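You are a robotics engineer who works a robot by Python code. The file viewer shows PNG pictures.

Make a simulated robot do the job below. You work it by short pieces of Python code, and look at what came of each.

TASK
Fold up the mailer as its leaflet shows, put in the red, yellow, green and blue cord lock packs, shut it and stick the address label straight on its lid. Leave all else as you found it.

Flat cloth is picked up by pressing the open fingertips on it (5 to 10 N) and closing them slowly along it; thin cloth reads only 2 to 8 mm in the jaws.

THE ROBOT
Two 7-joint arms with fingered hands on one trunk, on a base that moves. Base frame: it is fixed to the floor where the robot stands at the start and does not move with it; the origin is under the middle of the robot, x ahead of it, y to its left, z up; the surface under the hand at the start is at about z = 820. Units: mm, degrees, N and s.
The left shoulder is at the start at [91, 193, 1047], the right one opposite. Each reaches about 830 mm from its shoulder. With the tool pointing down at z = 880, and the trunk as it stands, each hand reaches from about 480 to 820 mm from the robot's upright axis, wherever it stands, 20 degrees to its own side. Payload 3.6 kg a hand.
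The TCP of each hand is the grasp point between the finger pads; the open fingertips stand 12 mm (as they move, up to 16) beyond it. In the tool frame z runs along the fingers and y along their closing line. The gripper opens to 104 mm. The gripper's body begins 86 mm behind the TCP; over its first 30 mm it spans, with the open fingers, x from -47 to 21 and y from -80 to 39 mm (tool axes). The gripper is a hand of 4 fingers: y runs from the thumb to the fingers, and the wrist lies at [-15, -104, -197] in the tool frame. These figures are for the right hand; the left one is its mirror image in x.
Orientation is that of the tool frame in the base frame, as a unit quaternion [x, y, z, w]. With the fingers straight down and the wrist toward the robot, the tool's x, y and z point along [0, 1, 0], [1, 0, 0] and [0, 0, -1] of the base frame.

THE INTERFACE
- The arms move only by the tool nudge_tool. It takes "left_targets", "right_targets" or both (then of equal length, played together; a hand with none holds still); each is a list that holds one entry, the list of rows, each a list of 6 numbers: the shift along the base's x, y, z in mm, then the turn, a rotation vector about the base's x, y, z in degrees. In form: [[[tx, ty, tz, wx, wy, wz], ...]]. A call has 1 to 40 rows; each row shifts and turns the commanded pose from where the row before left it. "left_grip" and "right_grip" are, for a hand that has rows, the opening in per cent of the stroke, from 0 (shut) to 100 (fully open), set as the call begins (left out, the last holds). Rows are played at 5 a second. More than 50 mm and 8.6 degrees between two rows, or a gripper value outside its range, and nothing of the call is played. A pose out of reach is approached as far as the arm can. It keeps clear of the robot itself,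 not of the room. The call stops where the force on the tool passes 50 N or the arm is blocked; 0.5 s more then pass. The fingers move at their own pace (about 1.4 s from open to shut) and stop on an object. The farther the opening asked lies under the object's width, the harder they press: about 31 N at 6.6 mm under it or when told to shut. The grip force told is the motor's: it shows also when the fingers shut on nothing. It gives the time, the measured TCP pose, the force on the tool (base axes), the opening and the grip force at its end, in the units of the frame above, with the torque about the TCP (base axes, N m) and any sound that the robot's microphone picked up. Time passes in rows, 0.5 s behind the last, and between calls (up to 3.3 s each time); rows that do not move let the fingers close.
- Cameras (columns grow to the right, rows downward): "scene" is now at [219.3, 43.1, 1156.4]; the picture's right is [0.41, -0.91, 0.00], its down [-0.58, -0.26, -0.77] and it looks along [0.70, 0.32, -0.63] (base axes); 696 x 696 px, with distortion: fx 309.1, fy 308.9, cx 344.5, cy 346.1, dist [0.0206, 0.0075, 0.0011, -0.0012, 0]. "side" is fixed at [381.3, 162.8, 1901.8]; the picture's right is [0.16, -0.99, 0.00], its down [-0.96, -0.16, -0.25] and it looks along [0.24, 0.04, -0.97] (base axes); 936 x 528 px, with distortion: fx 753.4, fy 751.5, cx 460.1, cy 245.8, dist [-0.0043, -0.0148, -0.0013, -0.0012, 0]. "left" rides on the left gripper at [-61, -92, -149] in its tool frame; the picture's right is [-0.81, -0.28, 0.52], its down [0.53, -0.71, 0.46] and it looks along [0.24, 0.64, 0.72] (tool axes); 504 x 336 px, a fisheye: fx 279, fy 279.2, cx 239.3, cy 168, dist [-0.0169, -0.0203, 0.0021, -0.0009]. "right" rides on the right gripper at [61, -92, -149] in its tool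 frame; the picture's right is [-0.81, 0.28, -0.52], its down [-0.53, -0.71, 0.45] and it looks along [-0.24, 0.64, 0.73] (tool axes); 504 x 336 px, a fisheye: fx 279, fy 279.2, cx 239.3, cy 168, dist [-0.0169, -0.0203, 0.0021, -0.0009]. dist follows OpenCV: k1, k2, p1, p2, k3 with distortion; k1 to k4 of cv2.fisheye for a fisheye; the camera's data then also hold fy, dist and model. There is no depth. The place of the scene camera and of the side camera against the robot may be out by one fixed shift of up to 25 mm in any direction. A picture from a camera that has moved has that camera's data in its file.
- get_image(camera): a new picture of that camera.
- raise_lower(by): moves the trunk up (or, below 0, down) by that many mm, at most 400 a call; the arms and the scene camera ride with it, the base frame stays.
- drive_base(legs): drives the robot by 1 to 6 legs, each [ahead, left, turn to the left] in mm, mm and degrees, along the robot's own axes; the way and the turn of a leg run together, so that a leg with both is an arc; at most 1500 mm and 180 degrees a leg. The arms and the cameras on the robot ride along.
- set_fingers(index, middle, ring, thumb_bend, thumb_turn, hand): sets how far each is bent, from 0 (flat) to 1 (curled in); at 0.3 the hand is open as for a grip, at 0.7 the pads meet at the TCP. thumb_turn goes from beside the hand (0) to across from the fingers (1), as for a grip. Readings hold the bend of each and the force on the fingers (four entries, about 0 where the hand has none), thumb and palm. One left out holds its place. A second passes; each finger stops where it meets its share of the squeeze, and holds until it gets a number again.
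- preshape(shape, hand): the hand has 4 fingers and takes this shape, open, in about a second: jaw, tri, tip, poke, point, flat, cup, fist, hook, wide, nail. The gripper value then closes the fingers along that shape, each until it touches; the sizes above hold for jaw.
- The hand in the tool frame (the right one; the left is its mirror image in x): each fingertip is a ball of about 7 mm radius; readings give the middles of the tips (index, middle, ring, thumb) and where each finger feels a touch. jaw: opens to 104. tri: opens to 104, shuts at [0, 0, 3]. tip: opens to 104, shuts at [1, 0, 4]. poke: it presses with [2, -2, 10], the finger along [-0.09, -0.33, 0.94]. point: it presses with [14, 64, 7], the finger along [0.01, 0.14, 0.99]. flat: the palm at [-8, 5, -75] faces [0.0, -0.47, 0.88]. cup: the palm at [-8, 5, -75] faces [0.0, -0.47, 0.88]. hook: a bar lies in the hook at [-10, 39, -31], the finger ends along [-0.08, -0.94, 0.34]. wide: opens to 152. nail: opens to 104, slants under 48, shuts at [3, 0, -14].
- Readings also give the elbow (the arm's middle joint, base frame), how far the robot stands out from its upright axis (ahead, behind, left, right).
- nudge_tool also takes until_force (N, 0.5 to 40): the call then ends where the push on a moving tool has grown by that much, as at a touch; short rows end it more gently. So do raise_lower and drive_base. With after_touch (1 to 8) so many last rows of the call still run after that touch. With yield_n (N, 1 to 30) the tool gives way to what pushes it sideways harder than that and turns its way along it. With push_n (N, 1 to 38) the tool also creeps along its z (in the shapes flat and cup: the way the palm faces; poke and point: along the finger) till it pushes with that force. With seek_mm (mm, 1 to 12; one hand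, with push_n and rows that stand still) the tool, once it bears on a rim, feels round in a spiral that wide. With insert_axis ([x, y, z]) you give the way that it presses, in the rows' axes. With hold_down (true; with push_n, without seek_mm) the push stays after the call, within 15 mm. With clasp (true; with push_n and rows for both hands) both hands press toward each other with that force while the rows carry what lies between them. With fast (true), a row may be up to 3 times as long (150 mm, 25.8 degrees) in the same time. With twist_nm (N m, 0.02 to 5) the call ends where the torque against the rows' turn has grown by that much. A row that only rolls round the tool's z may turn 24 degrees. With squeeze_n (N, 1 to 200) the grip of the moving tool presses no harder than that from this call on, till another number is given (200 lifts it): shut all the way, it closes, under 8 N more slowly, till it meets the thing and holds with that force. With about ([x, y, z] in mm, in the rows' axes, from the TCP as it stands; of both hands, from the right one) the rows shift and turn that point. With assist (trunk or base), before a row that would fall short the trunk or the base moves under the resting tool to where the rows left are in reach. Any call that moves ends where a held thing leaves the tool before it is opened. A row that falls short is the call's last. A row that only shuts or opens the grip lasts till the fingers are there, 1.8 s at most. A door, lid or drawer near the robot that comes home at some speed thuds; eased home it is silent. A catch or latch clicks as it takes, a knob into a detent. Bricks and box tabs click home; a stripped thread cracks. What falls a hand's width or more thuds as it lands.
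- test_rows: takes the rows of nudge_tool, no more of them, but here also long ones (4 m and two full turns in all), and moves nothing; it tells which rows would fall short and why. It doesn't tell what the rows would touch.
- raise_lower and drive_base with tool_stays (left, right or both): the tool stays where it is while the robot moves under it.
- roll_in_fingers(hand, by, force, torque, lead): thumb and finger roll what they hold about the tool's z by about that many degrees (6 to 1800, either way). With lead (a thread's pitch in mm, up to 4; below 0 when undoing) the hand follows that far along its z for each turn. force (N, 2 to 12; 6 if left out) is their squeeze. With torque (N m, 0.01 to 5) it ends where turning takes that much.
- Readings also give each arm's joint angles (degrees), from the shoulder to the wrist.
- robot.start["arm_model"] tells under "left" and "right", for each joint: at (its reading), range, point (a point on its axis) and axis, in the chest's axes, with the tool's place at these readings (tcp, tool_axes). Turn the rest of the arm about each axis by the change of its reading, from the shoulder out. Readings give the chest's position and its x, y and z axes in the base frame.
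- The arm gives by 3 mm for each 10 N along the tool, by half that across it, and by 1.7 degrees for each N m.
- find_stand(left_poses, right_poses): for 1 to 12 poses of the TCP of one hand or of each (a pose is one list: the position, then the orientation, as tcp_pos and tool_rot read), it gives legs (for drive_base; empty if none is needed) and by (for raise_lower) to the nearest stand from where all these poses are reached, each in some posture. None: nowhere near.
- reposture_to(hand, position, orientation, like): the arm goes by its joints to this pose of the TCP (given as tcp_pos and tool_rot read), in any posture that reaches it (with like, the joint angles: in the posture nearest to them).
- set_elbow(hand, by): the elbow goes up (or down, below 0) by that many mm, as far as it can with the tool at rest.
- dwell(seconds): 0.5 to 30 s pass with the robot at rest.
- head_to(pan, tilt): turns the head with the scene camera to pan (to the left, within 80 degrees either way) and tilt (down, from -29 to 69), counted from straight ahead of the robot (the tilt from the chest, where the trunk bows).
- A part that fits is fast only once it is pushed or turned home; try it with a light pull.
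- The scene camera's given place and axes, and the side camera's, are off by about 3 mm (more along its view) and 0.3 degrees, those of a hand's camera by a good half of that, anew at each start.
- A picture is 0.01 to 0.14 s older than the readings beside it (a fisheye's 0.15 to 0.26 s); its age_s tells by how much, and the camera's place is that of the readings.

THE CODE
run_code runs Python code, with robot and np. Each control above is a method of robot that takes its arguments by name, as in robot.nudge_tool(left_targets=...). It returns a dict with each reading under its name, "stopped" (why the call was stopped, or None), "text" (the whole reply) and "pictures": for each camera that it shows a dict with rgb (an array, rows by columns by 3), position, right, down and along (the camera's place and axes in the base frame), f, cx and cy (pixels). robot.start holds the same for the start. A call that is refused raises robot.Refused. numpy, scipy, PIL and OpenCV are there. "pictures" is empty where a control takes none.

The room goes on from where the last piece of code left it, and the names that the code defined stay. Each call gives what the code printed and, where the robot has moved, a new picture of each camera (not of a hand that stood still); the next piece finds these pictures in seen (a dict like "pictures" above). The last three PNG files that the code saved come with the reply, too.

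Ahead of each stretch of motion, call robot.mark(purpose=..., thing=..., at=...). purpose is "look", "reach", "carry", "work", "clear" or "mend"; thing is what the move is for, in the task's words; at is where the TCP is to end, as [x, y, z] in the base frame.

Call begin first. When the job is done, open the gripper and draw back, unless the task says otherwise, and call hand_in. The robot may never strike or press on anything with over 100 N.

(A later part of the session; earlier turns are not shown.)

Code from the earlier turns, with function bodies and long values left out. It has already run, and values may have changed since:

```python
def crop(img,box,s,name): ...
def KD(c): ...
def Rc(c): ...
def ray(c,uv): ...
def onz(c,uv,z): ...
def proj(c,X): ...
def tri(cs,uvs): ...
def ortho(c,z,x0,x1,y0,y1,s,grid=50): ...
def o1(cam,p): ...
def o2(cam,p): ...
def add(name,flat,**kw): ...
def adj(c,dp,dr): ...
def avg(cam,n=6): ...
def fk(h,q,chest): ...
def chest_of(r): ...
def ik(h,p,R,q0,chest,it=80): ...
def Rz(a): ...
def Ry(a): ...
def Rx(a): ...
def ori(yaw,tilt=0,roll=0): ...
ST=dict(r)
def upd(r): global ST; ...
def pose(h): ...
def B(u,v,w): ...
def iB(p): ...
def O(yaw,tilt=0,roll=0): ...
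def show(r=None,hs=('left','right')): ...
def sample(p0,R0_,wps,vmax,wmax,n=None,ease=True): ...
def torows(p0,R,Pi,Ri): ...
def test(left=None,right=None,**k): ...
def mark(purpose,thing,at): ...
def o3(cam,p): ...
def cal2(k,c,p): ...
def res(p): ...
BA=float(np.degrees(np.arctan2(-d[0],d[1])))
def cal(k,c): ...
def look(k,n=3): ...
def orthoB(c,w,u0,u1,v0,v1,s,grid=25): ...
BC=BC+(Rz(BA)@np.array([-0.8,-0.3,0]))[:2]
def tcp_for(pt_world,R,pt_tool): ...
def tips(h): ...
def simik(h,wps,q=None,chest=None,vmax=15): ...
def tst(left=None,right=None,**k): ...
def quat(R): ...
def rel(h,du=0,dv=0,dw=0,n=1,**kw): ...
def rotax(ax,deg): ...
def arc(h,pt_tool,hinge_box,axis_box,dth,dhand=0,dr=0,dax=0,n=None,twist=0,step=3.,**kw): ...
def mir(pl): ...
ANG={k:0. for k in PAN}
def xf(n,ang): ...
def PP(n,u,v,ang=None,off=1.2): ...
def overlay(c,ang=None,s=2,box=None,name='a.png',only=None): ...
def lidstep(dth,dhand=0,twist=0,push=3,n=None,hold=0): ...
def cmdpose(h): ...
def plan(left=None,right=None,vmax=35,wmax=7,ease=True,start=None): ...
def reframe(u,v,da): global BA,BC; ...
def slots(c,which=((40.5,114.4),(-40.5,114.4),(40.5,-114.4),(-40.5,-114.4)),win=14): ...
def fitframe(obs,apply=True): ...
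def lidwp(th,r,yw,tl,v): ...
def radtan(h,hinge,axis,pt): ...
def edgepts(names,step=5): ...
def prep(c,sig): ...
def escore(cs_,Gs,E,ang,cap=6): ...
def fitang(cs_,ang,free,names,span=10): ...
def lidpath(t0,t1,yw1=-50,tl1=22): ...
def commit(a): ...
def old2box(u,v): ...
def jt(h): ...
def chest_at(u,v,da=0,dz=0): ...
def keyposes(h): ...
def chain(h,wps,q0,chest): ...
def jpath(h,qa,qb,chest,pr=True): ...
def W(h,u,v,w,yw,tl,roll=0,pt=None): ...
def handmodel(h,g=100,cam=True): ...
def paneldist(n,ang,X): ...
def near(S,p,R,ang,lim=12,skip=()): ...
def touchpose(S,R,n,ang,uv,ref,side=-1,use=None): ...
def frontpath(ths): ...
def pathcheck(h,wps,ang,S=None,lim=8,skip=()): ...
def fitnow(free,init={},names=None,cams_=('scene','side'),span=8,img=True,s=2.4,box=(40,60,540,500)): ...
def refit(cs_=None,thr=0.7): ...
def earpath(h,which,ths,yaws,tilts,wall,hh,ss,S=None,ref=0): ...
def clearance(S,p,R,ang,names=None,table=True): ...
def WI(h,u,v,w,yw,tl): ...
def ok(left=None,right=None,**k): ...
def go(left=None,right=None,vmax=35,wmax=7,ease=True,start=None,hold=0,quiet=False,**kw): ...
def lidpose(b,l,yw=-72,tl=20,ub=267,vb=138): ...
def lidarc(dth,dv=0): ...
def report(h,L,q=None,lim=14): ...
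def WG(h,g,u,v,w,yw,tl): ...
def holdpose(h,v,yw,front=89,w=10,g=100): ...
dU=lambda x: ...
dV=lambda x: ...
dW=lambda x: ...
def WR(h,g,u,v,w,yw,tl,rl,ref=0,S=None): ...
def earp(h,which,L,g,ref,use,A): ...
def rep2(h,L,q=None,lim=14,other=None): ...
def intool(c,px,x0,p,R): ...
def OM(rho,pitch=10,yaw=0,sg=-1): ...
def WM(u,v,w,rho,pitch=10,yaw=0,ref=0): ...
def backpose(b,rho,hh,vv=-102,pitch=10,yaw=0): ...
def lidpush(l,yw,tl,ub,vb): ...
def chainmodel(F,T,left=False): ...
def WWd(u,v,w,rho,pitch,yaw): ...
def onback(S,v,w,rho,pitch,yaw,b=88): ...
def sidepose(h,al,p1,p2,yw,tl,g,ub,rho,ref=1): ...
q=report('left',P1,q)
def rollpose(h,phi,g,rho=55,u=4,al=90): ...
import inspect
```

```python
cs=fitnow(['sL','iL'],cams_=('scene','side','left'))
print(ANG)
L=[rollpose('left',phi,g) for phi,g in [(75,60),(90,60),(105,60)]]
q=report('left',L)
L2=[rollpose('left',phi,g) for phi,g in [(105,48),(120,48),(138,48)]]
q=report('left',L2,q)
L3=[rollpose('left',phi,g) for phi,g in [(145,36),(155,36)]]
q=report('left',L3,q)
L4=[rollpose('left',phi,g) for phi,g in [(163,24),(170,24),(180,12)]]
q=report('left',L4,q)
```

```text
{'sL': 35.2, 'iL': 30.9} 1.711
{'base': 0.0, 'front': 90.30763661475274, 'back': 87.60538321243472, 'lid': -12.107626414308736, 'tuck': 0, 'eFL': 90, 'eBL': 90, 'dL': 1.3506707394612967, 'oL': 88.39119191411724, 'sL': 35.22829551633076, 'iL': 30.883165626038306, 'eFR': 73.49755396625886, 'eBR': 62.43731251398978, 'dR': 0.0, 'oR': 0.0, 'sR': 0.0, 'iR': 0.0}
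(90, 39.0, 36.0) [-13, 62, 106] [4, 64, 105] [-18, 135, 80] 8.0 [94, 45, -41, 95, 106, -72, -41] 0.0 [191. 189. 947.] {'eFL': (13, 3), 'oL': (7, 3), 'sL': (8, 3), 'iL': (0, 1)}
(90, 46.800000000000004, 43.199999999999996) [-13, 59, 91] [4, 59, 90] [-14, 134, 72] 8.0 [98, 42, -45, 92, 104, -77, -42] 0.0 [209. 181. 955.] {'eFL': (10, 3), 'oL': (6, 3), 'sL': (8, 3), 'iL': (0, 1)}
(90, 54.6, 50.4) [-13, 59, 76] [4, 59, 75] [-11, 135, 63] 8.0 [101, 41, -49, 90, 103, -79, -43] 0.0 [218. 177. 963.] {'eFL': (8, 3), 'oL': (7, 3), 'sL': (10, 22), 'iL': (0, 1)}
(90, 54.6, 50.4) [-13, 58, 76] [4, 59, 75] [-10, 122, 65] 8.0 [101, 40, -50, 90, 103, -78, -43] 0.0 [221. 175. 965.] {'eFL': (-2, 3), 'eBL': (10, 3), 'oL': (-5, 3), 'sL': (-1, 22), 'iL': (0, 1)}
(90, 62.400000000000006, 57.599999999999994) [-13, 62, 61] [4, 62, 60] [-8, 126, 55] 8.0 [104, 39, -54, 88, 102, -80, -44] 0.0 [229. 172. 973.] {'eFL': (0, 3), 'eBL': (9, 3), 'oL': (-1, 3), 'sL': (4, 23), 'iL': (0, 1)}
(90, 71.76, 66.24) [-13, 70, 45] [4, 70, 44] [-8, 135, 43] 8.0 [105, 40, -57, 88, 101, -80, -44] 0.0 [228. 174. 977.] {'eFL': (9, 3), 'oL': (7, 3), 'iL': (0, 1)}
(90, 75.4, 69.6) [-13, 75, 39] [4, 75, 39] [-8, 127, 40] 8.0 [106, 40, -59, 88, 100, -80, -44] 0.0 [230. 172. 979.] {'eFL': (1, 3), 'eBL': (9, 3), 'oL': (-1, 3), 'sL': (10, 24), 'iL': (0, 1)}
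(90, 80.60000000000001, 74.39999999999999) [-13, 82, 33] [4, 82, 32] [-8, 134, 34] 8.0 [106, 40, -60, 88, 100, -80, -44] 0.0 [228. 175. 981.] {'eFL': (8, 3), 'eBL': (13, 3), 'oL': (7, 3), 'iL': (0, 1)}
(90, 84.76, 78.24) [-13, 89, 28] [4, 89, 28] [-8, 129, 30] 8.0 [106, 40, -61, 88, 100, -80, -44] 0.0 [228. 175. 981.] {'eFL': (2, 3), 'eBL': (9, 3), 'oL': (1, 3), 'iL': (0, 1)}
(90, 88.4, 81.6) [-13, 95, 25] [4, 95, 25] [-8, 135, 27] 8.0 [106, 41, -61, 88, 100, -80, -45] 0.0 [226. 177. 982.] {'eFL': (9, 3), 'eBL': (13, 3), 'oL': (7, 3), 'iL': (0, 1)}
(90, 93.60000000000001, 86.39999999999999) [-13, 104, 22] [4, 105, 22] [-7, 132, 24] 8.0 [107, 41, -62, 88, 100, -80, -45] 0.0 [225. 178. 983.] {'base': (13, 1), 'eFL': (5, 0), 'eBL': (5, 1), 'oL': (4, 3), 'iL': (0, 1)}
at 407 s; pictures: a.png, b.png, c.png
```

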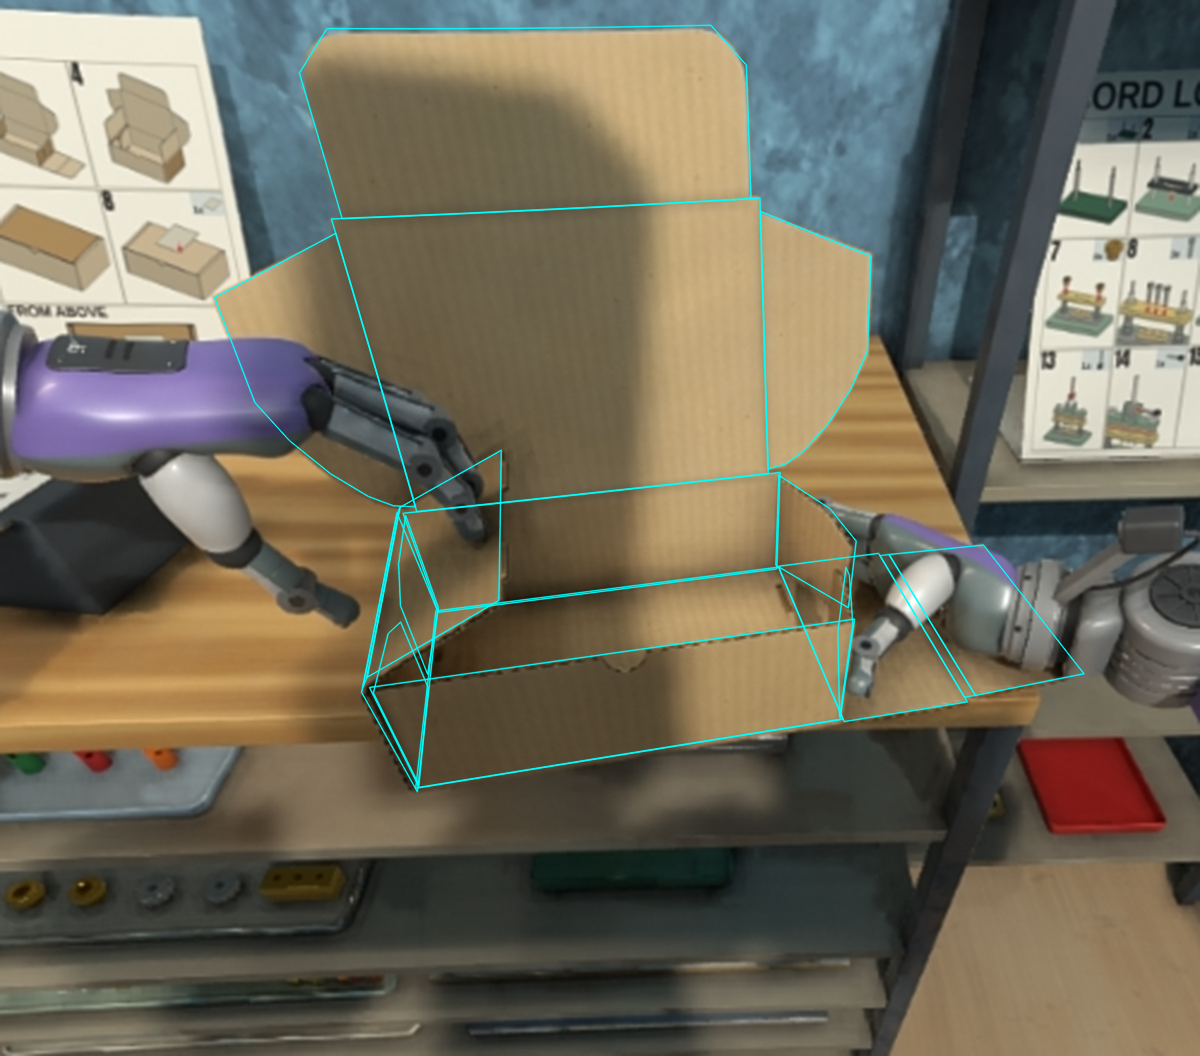

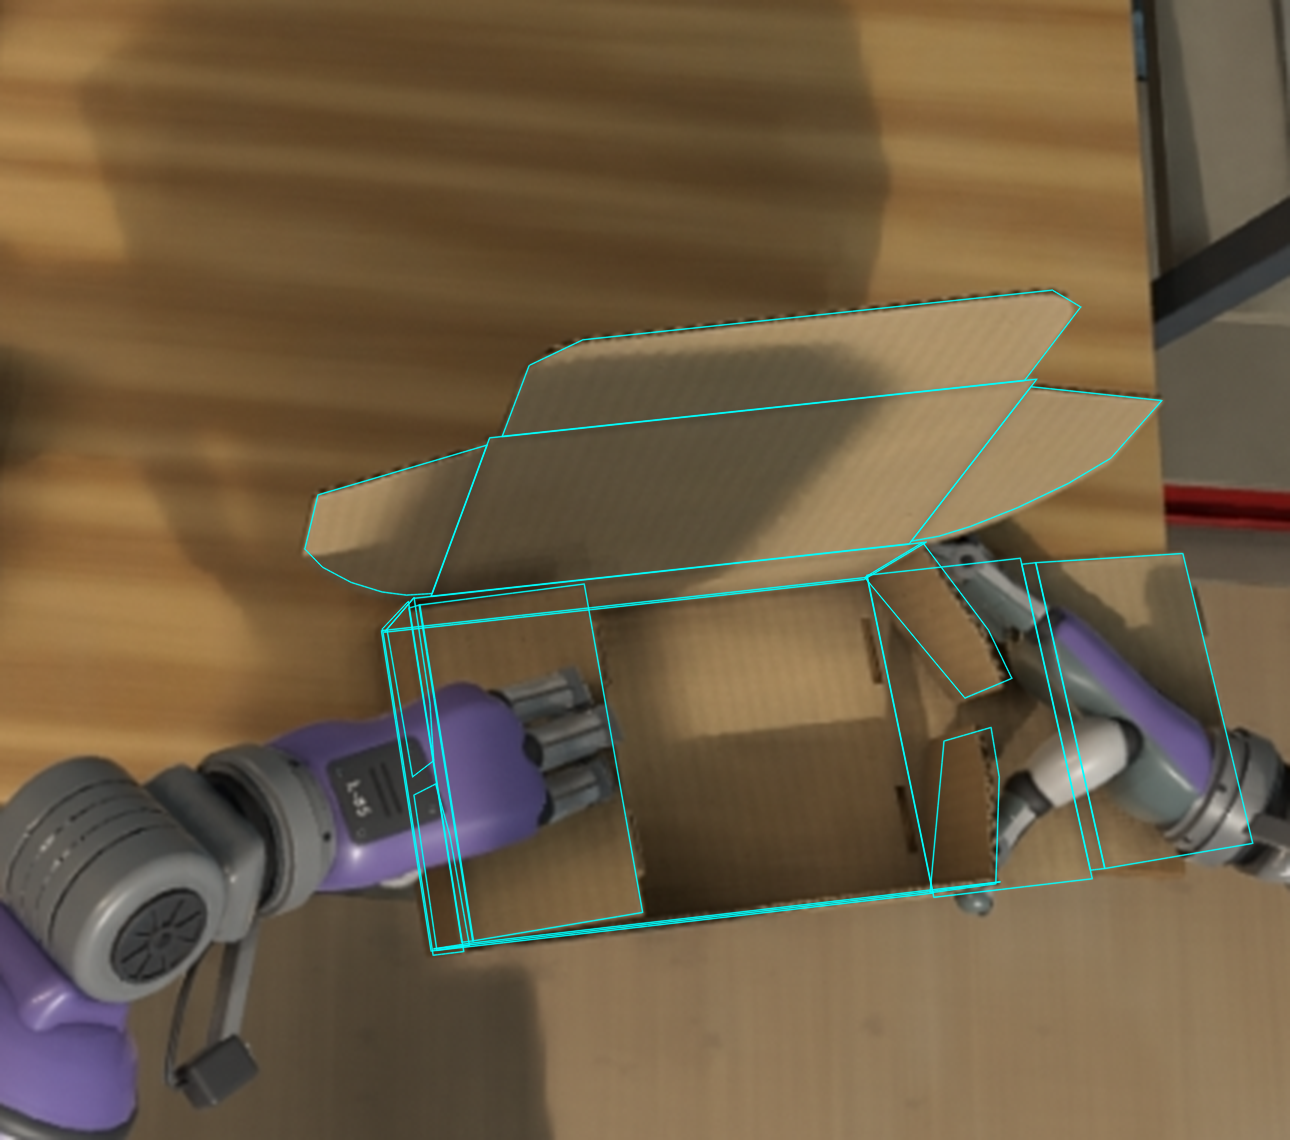

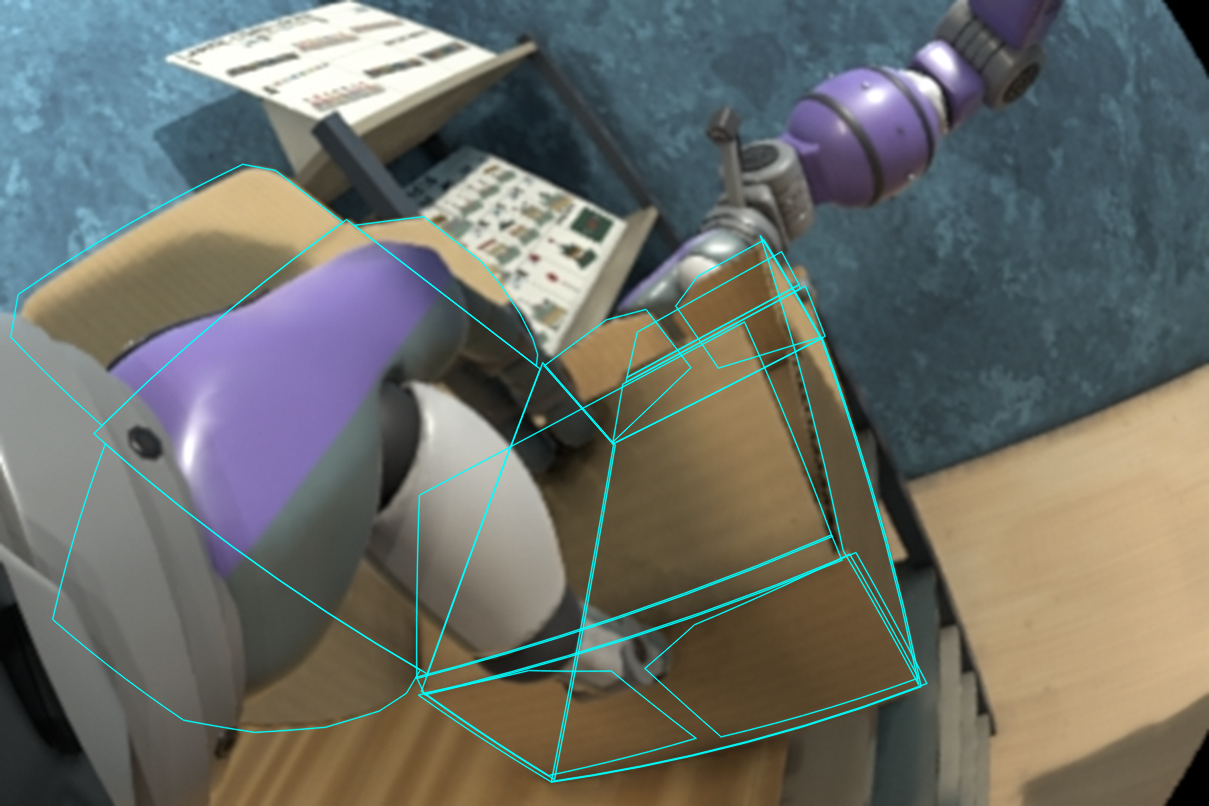

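```python
L=[rollpose('left',phi,60) for phi in (75,90,105,116)]
mark('work','left inner flap of the mailer',L[-1][0])
r=go(left=[(p,R) for p,R,*_ in L],vmax=12,wmax=4)
cs=fitnow(['oL','sL','iL'],{'sL':60,'iL':56,'oL':87},cams_=('scene','side','left'))
```

```text
t 409.4 stopped: None
left tcp [505.9 -40.2 885. ] box [ -6.  100.6  65. ] F [-0.3  0.4  1.9] w 62.4 jaw ff [0.2, 1.9, 0.0, 0.0, 0.0, 0.1]
   tips(box) [[-11.3, 63.1, 65.7], [6.0, 61.8, 66.1], [22.5, 63.6, 70.0], [-7.1, 139.1, 57.3]] q [102.0, 40.0, -51.0, 88.0, 102.0, -80.0, -44.0] elb [224. 174. 968.]
  > left_touch: [-, [13.8, 39.4, 12.5], -, -]
  > right_still pressing with: 9
  > right_touch: [[7.6, 74.9, -21.6], -, [-37.7, 67.2, -57.0], [0.0, -79.6, -11.7]]
  > left joints allow a turn about the tool's z of: [120.0, -210.0]
{'oL': 88.6, 'sL': 32.3, 'iL': 79.4} 1.656
at 409 s; pictures: scene, left, side, a.png, b.png, c.png
```

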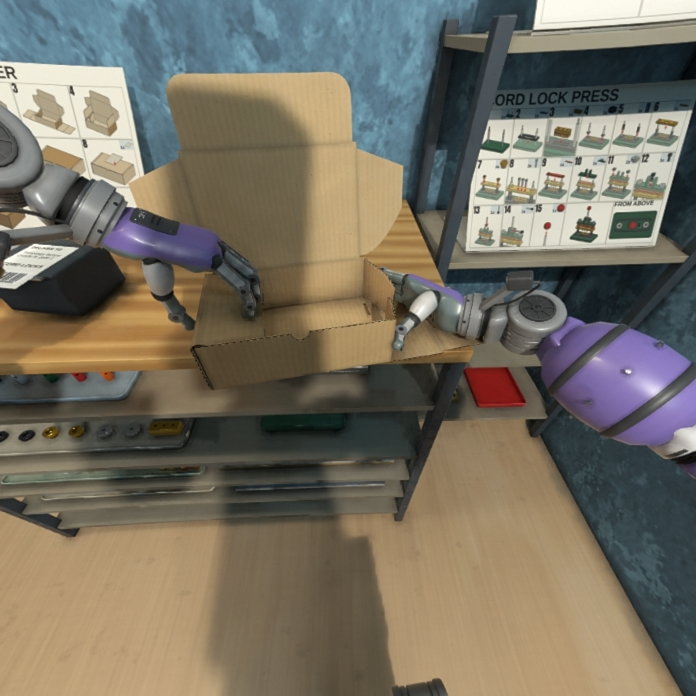

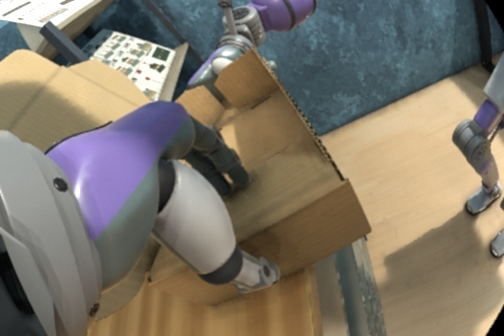

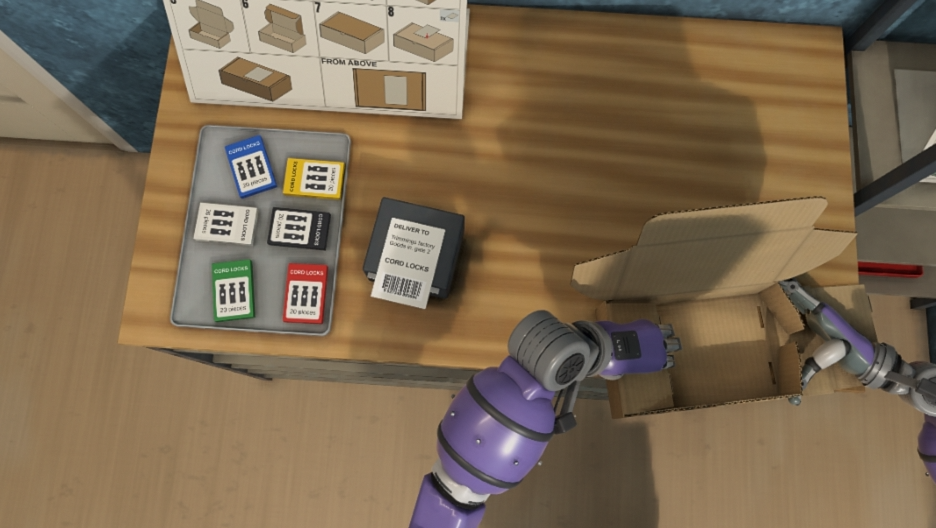

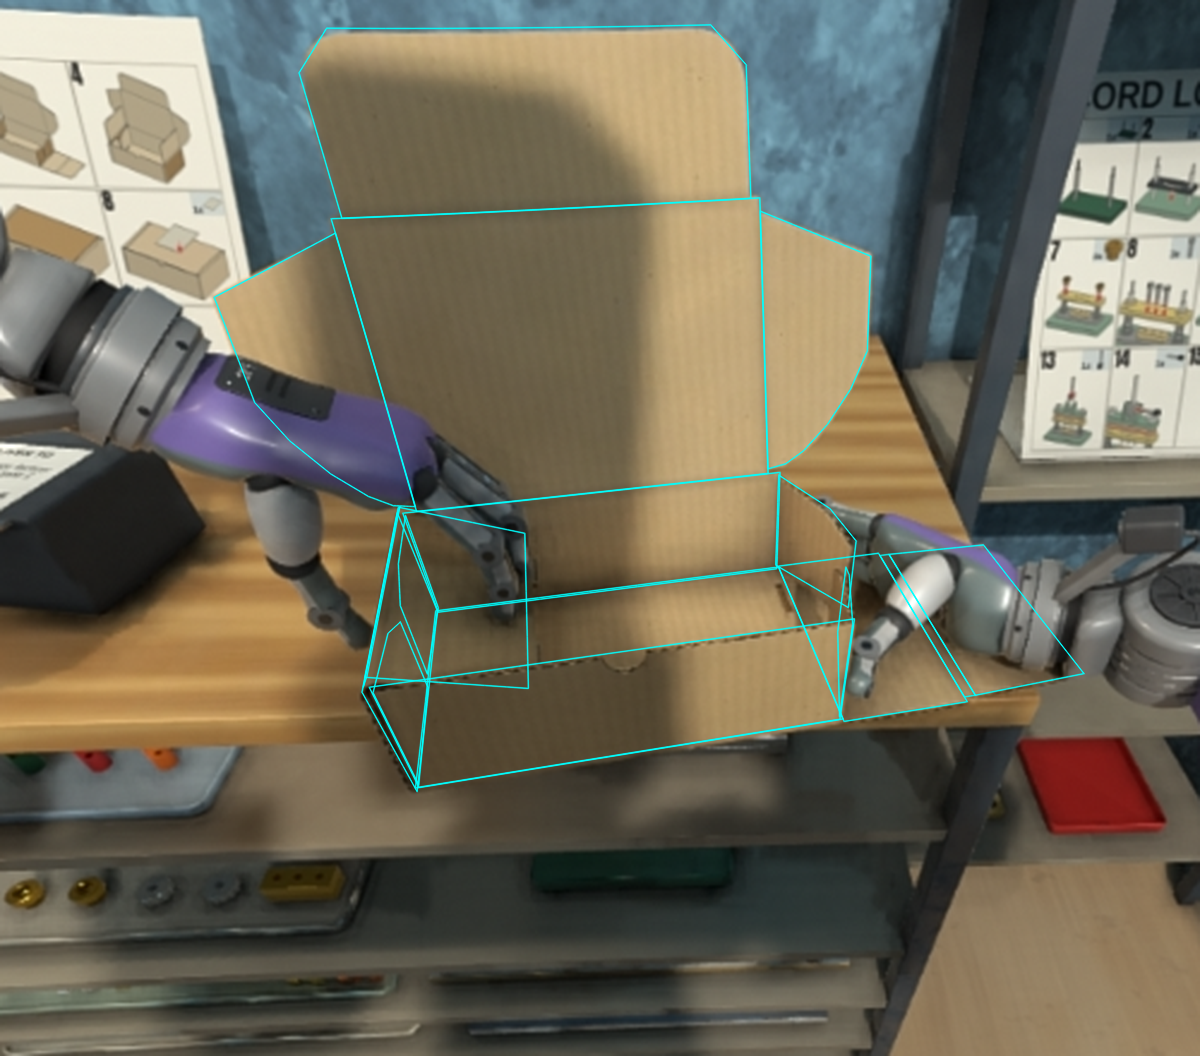

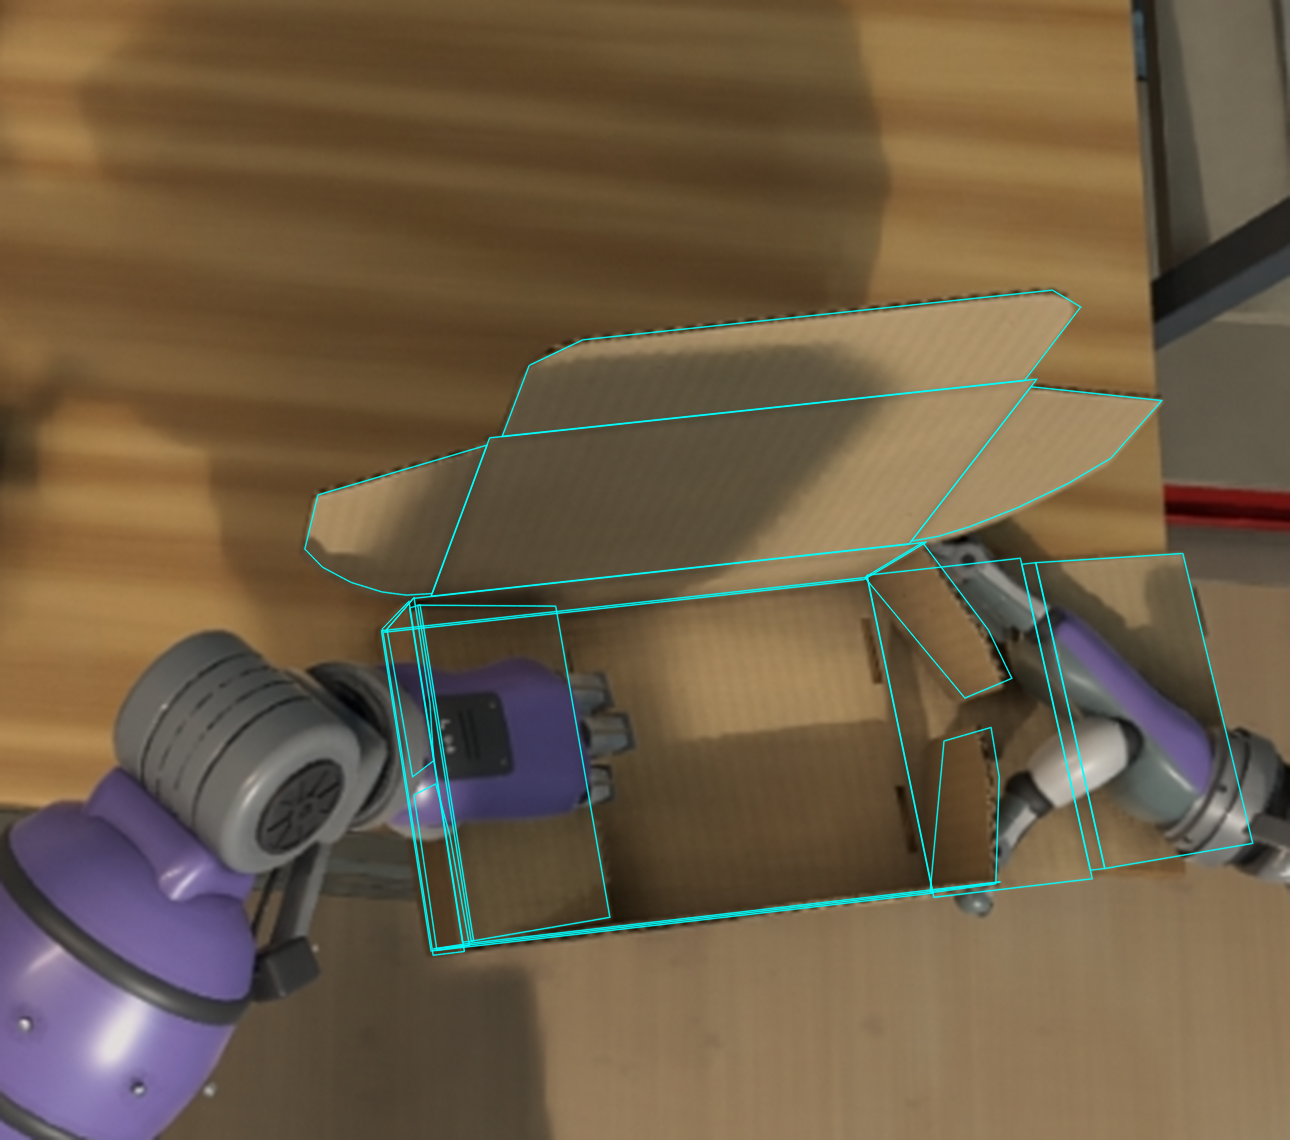

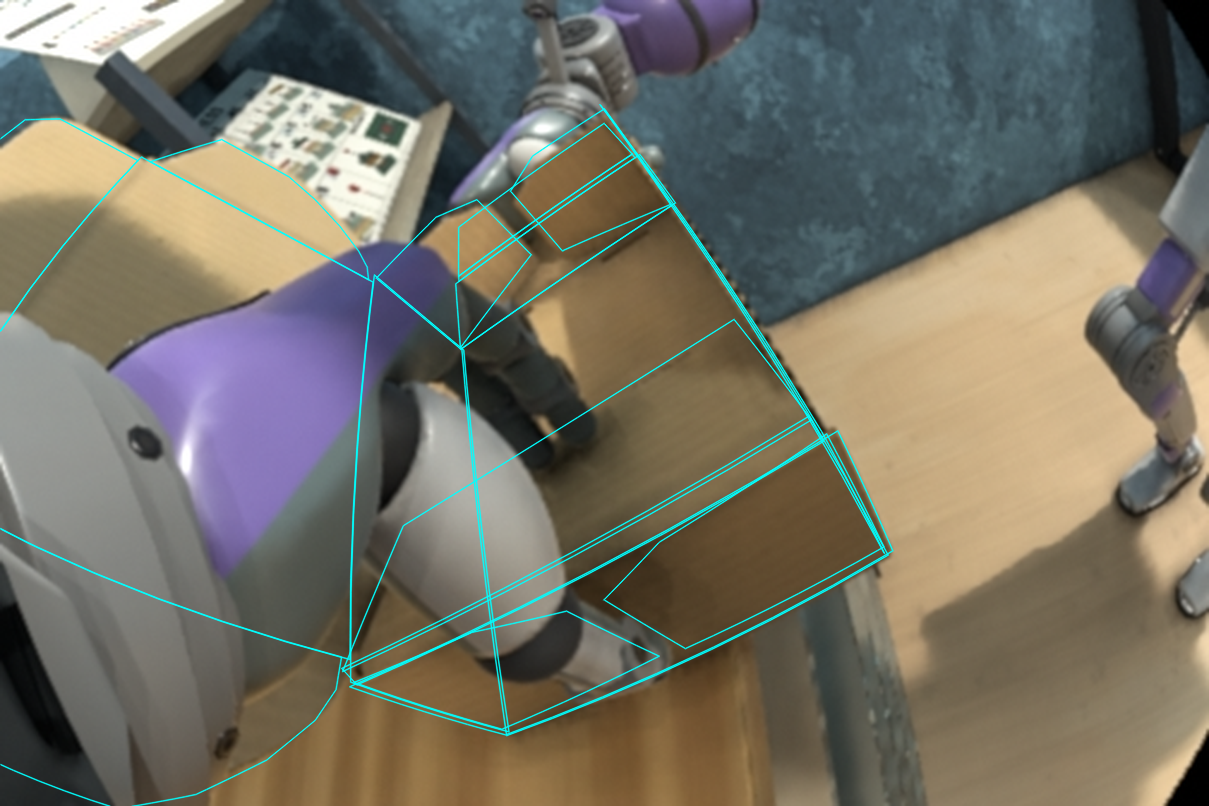

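```python
def rp(h,phi,g,u=2,**k):
    yw=np.interp(phi,[60,90,120],[78,85,87]); tl=np.interp(phi,[60,90,120,150,180],[26,15,6,1,0])
    return sidepose(h,90,phi*0.5,phi*0.5,yw,tl,g,u,k.get('rho',55))
for g,phis in [(48,(128,141)),(36,(150,157))]:
    L=[rp('left',phi,g) for phi in phis]
    report('left',L)
    mark('work','left inner flap of the mailer',L[-1][0])
    r=go(left=[(p,R) for p,R,*_ in L],vmax=10,wmax=4,left_grip=g)
    if r['stopped'] or np.linalg.norm(r['left_contact_force'])>8: break
cs=fitnow(['oL','sL','iL'],{'sL':80,'iL':75,'oL':88},cams_=('scene','side','left'))
```

```text
(90, 64.0, 64.0) [-15, 65, 54] [2, 65, 53] [-12, 129, 50] 8.0 [103, 40, -54, 90, 100, -79, -41] 0.0 [224. 175. 970.] {'eFL': (3, 3), 'oL': (2, 3), 'sL': (8, 23), 'iL': (0, 1)}
(90, 70.5, 70.5) [-15, 72, 43] [2, 72, 42] [-12, 136, 41] 8.0 [104, 41, -56, 90, 100, -79, -42] 0.0 [222. 177. 973.] {'eFL': (10, 3), 'oL': (9, 3), 'iL': (0, 1)}
t 410.7 stopped: None
left tcp [499.5 -39.8 865. ] box [-12.  102.7  45. ] F [-0.4  0.1  2.1] w 44.4 jaw ff [1.7, 0.2, 0.0, 0.0, 2.1, 0.1]
   tips(box) [[-16.1, 72.2, 42.3], [0.9, 70.7, 42.3], [16.6, 72.3, 46.0], [-13.9, 129.3, 40.7]] q [102.0, 40.0, -54.0, 90.0, 98.0, -81.0, -41.0] elb [221. 174. 965.]
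  > left_touch: [[-6.0, 25.4, 7.6], -, -, [-1.4, -20.9, 3.6]]
  > right_still pressing with: 9
  > right_touch: [[6.4, 74.3, -21.9], -, [-37.8, 66.9, -57.7], [0.2, -78.9, -11.8]]
  > left joints allow a turn about the tool's z of: [130.0, -220.0]
(90, 75.0, 75.0) [-15, 78, 36] [2, 78, 36] [-12, 130, 36] 8.0 [103, 40, -56, 90, 98, -80, -41] 0.0 [225. 174. 970.] {'eFL': (4, 3), 'eBL': (13, 3), 'oL': (3, 3), 'iL': (0, 1)}
(90, 78.5, 78.5) [-15, 83, 32] [2, 84, 32] [-12, 136, 32] 8.0 [104, 41, -57, 90, 99, -80, -42] 0.0 [222. 177. 972.] {'eFL': (10, 3), 'oL': (8, 3), 'iL': (0, 1)}
t 411.8 stopped: None
left tcp [500.9 -32.6 855.2] box [ -8.7 109.3  35.2] F [-1.   2.1  2.2] w 32.7 jaw ff [1.6, 0.0, 0.0, 0.0, 3.7, 0.0]
   tips(box) [[-13.8, 88.9, 31.4], [3.8, 87.1, 32.6], [19.6, 82.9, 36.2], [-10.9, 128.5, 32.5]] q [102.0, 40.0, -54.0, 90.0, 97.0, -81.0, -42.0] elb [224. 173. 965.]
  > left_touch: [[-6.1, 15.6, 4.4], -, -, [-0.9, -13.7, 2.4]]
  > right_still pressing with: 9
  > right_touch: [[6.8, 75.2, -22.3], -, [-37.8, 67.4, -56.4], [1.5, -78.1, -11.3]]
  > left joints allow a turn about the tool's z of: [130.0, -220.0]
{'oL': 87.6, 'sL': 72.0, 'iL': 79.4} 1.673
at 412 s; pictures: scene, left, side, a.png, b.png, c.png
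```

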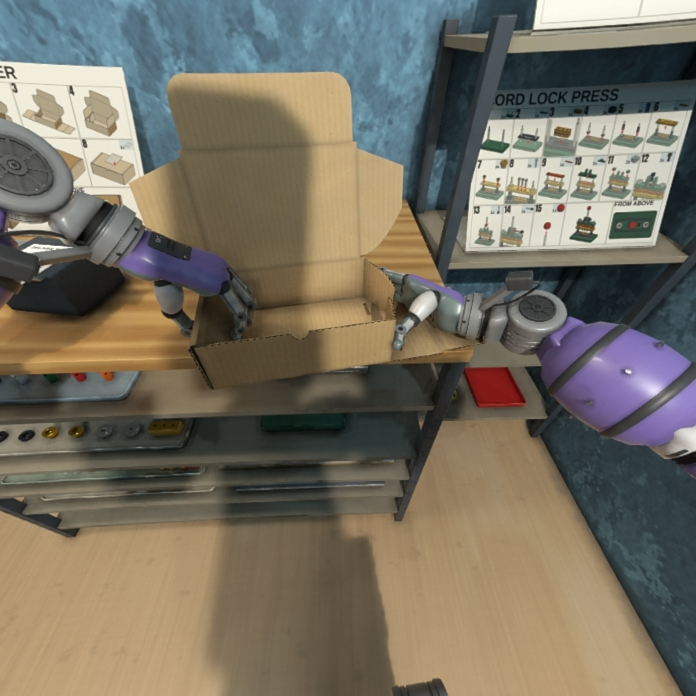

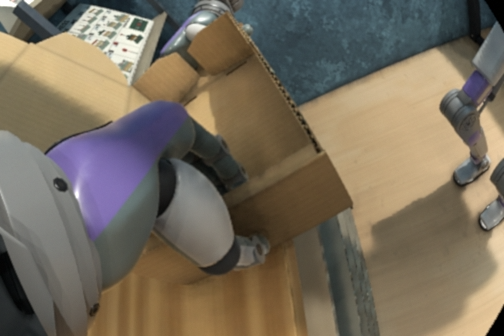

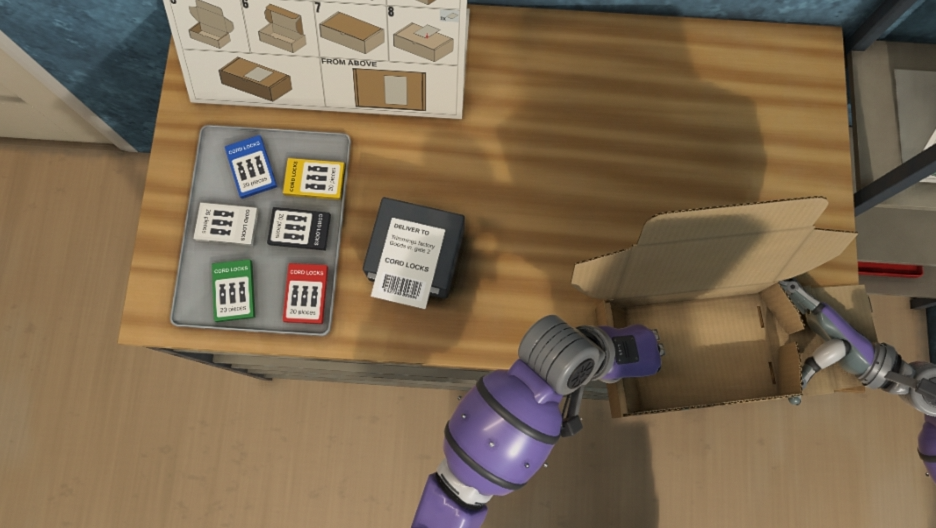

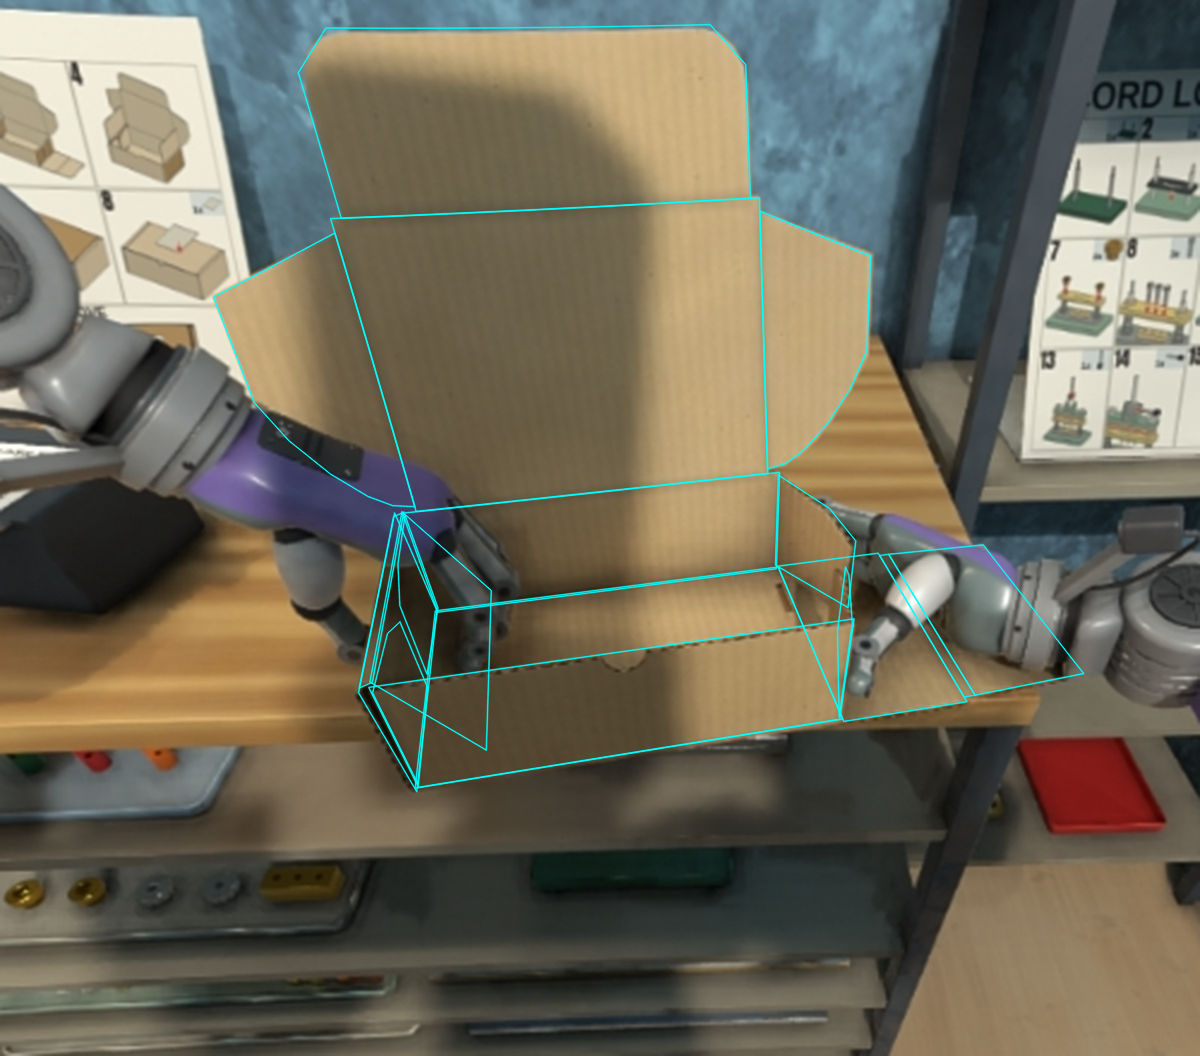

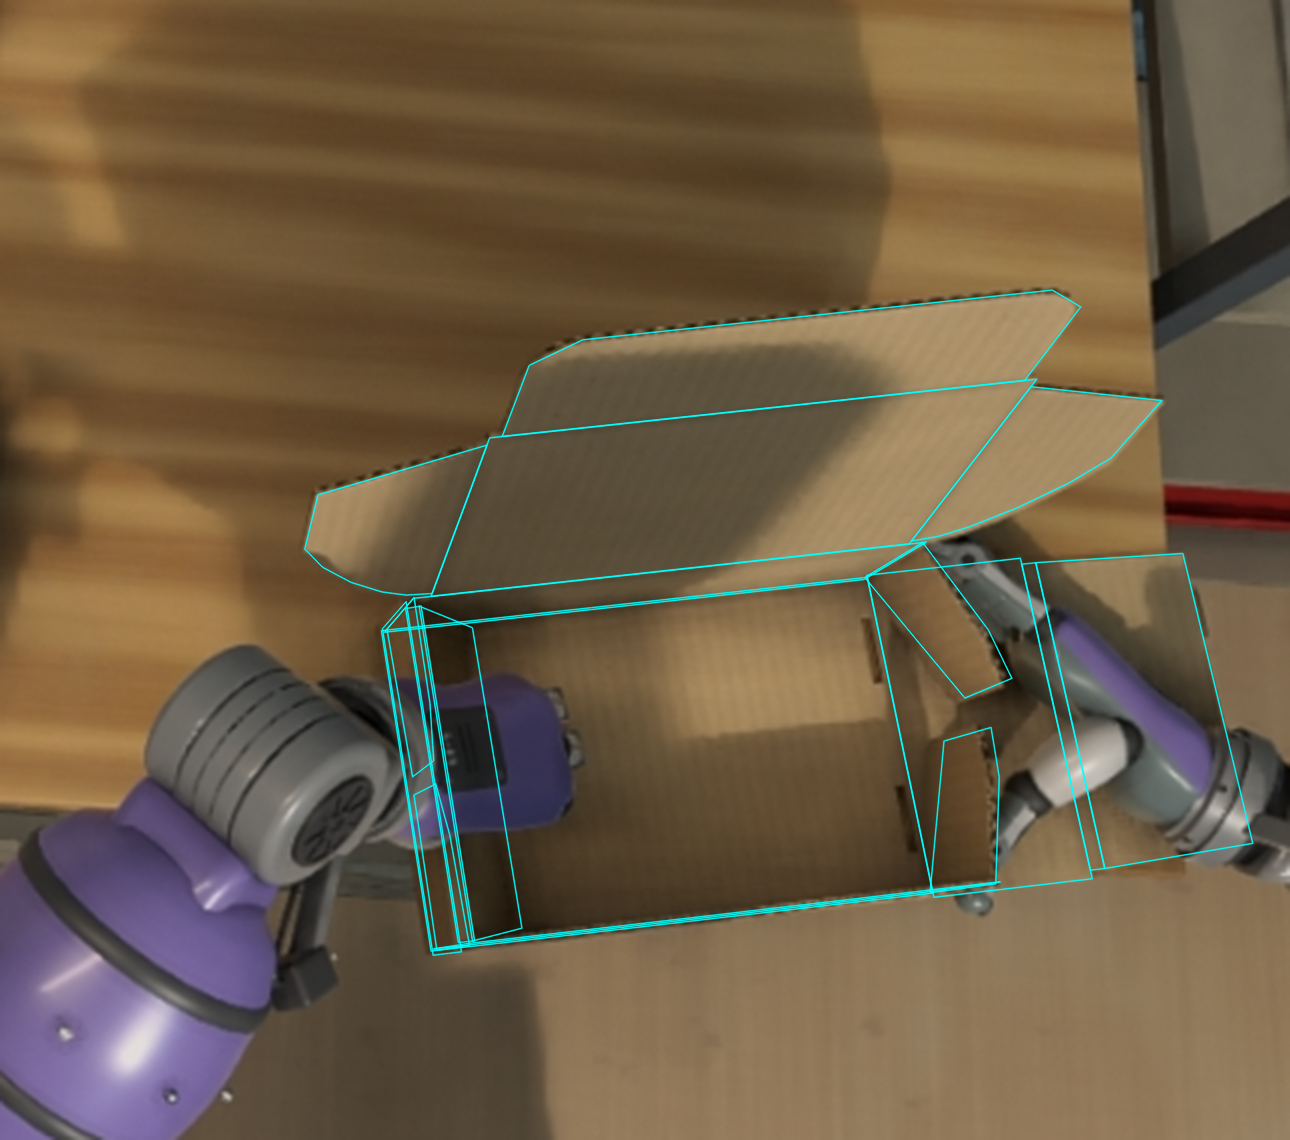

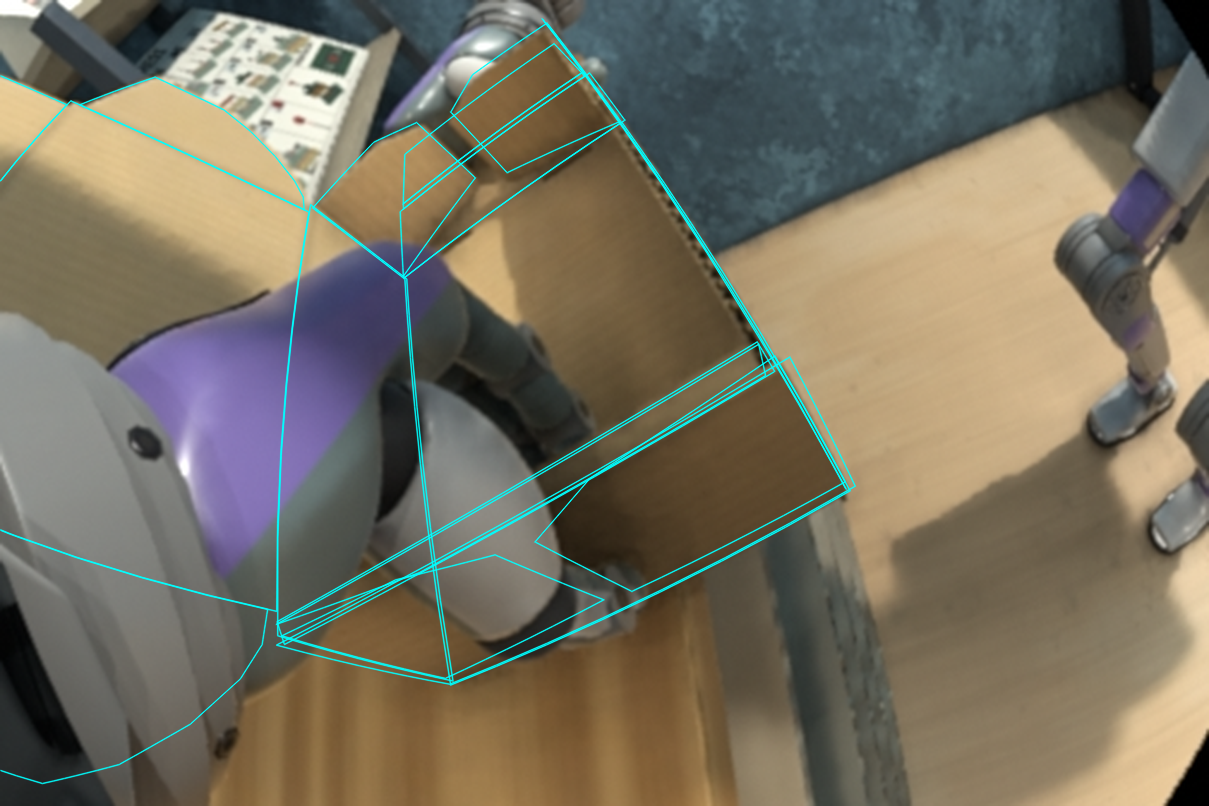

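```python
p,R=pose('left')
R1=O(-88,0)
tgt=B(-9,116,25)
mark('work','left inner flap of the mailer',tgt)
r=go(left=[(B(-9,113.5,29),R1),(tgt,R1)],vmax=4,wmax=3,left_grip=0,squeeze_n=12,hold=4)
print(r['text'][-300:])
cs=fitnow(['oL','sL','iL'],{'sL':90,'iL':88,'oL':89},cams_=('scene','side','left'))
```

```text
t 414.4 stopped: None
left tcp [498.8 -27.9 848.8] box [ -9.5 114.4  28.8] F [-0.3  1.3  6.8] w 21.4 jaw ff [7.1, 0.6, 0.0, 0.0, 8.5, 0.0]
   tips(box) [[-15.0, 100.0, 26.3], [2.2, 99.2, 26.7], [19.3, 93.3, 30.0], [-10.6, 126.5, 28.3]] q [102.0, 40.0, -54.0, 89.0, 97.0, -82.0, -44.0] elb [226. 174. 965.]
  > left_mean force: [-0.18, 1.5, 7.86]
  > left_touch: [[-5.6, 8.7, 4.1], [10.5, 9.9, 3.0], -, [0.2, -7.1, 0.5]]
  > right_mean force: [1.41, -1.33, 8.84]
  > right_still pressing with: 9
  > right_touch: [[7.0, 75.2, -21.9], -, [-36.9, 66.6, -57.5], [0.7, -77.5, -11.4]]
  > left joints allow a turn about the tool's z of: [130.0, -220.0]
 -220.0]
trunk travel left (down, up): [-278.0, 258.0]
robot x, y, heading: [-8.8, -269.7, 14.1]
stands out: [666.0, 288.0, 455.0, 485.0]
chest position: [64.1, -252.1, 1061.8]
chest axes: [[0.7925, 0.1962, -0.5775], [-0.2404, 0.9707, -0.0001], [0.5606, 0.1389, 0.8164]]
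head pan, tilt: [-10.0, 45.0]
{'oL': 88.0, 'sL': 73.9, 'iL': 93.5} 1.617
at 414 s; pictures: scene, left, side, a.png, b.png, c.png
```

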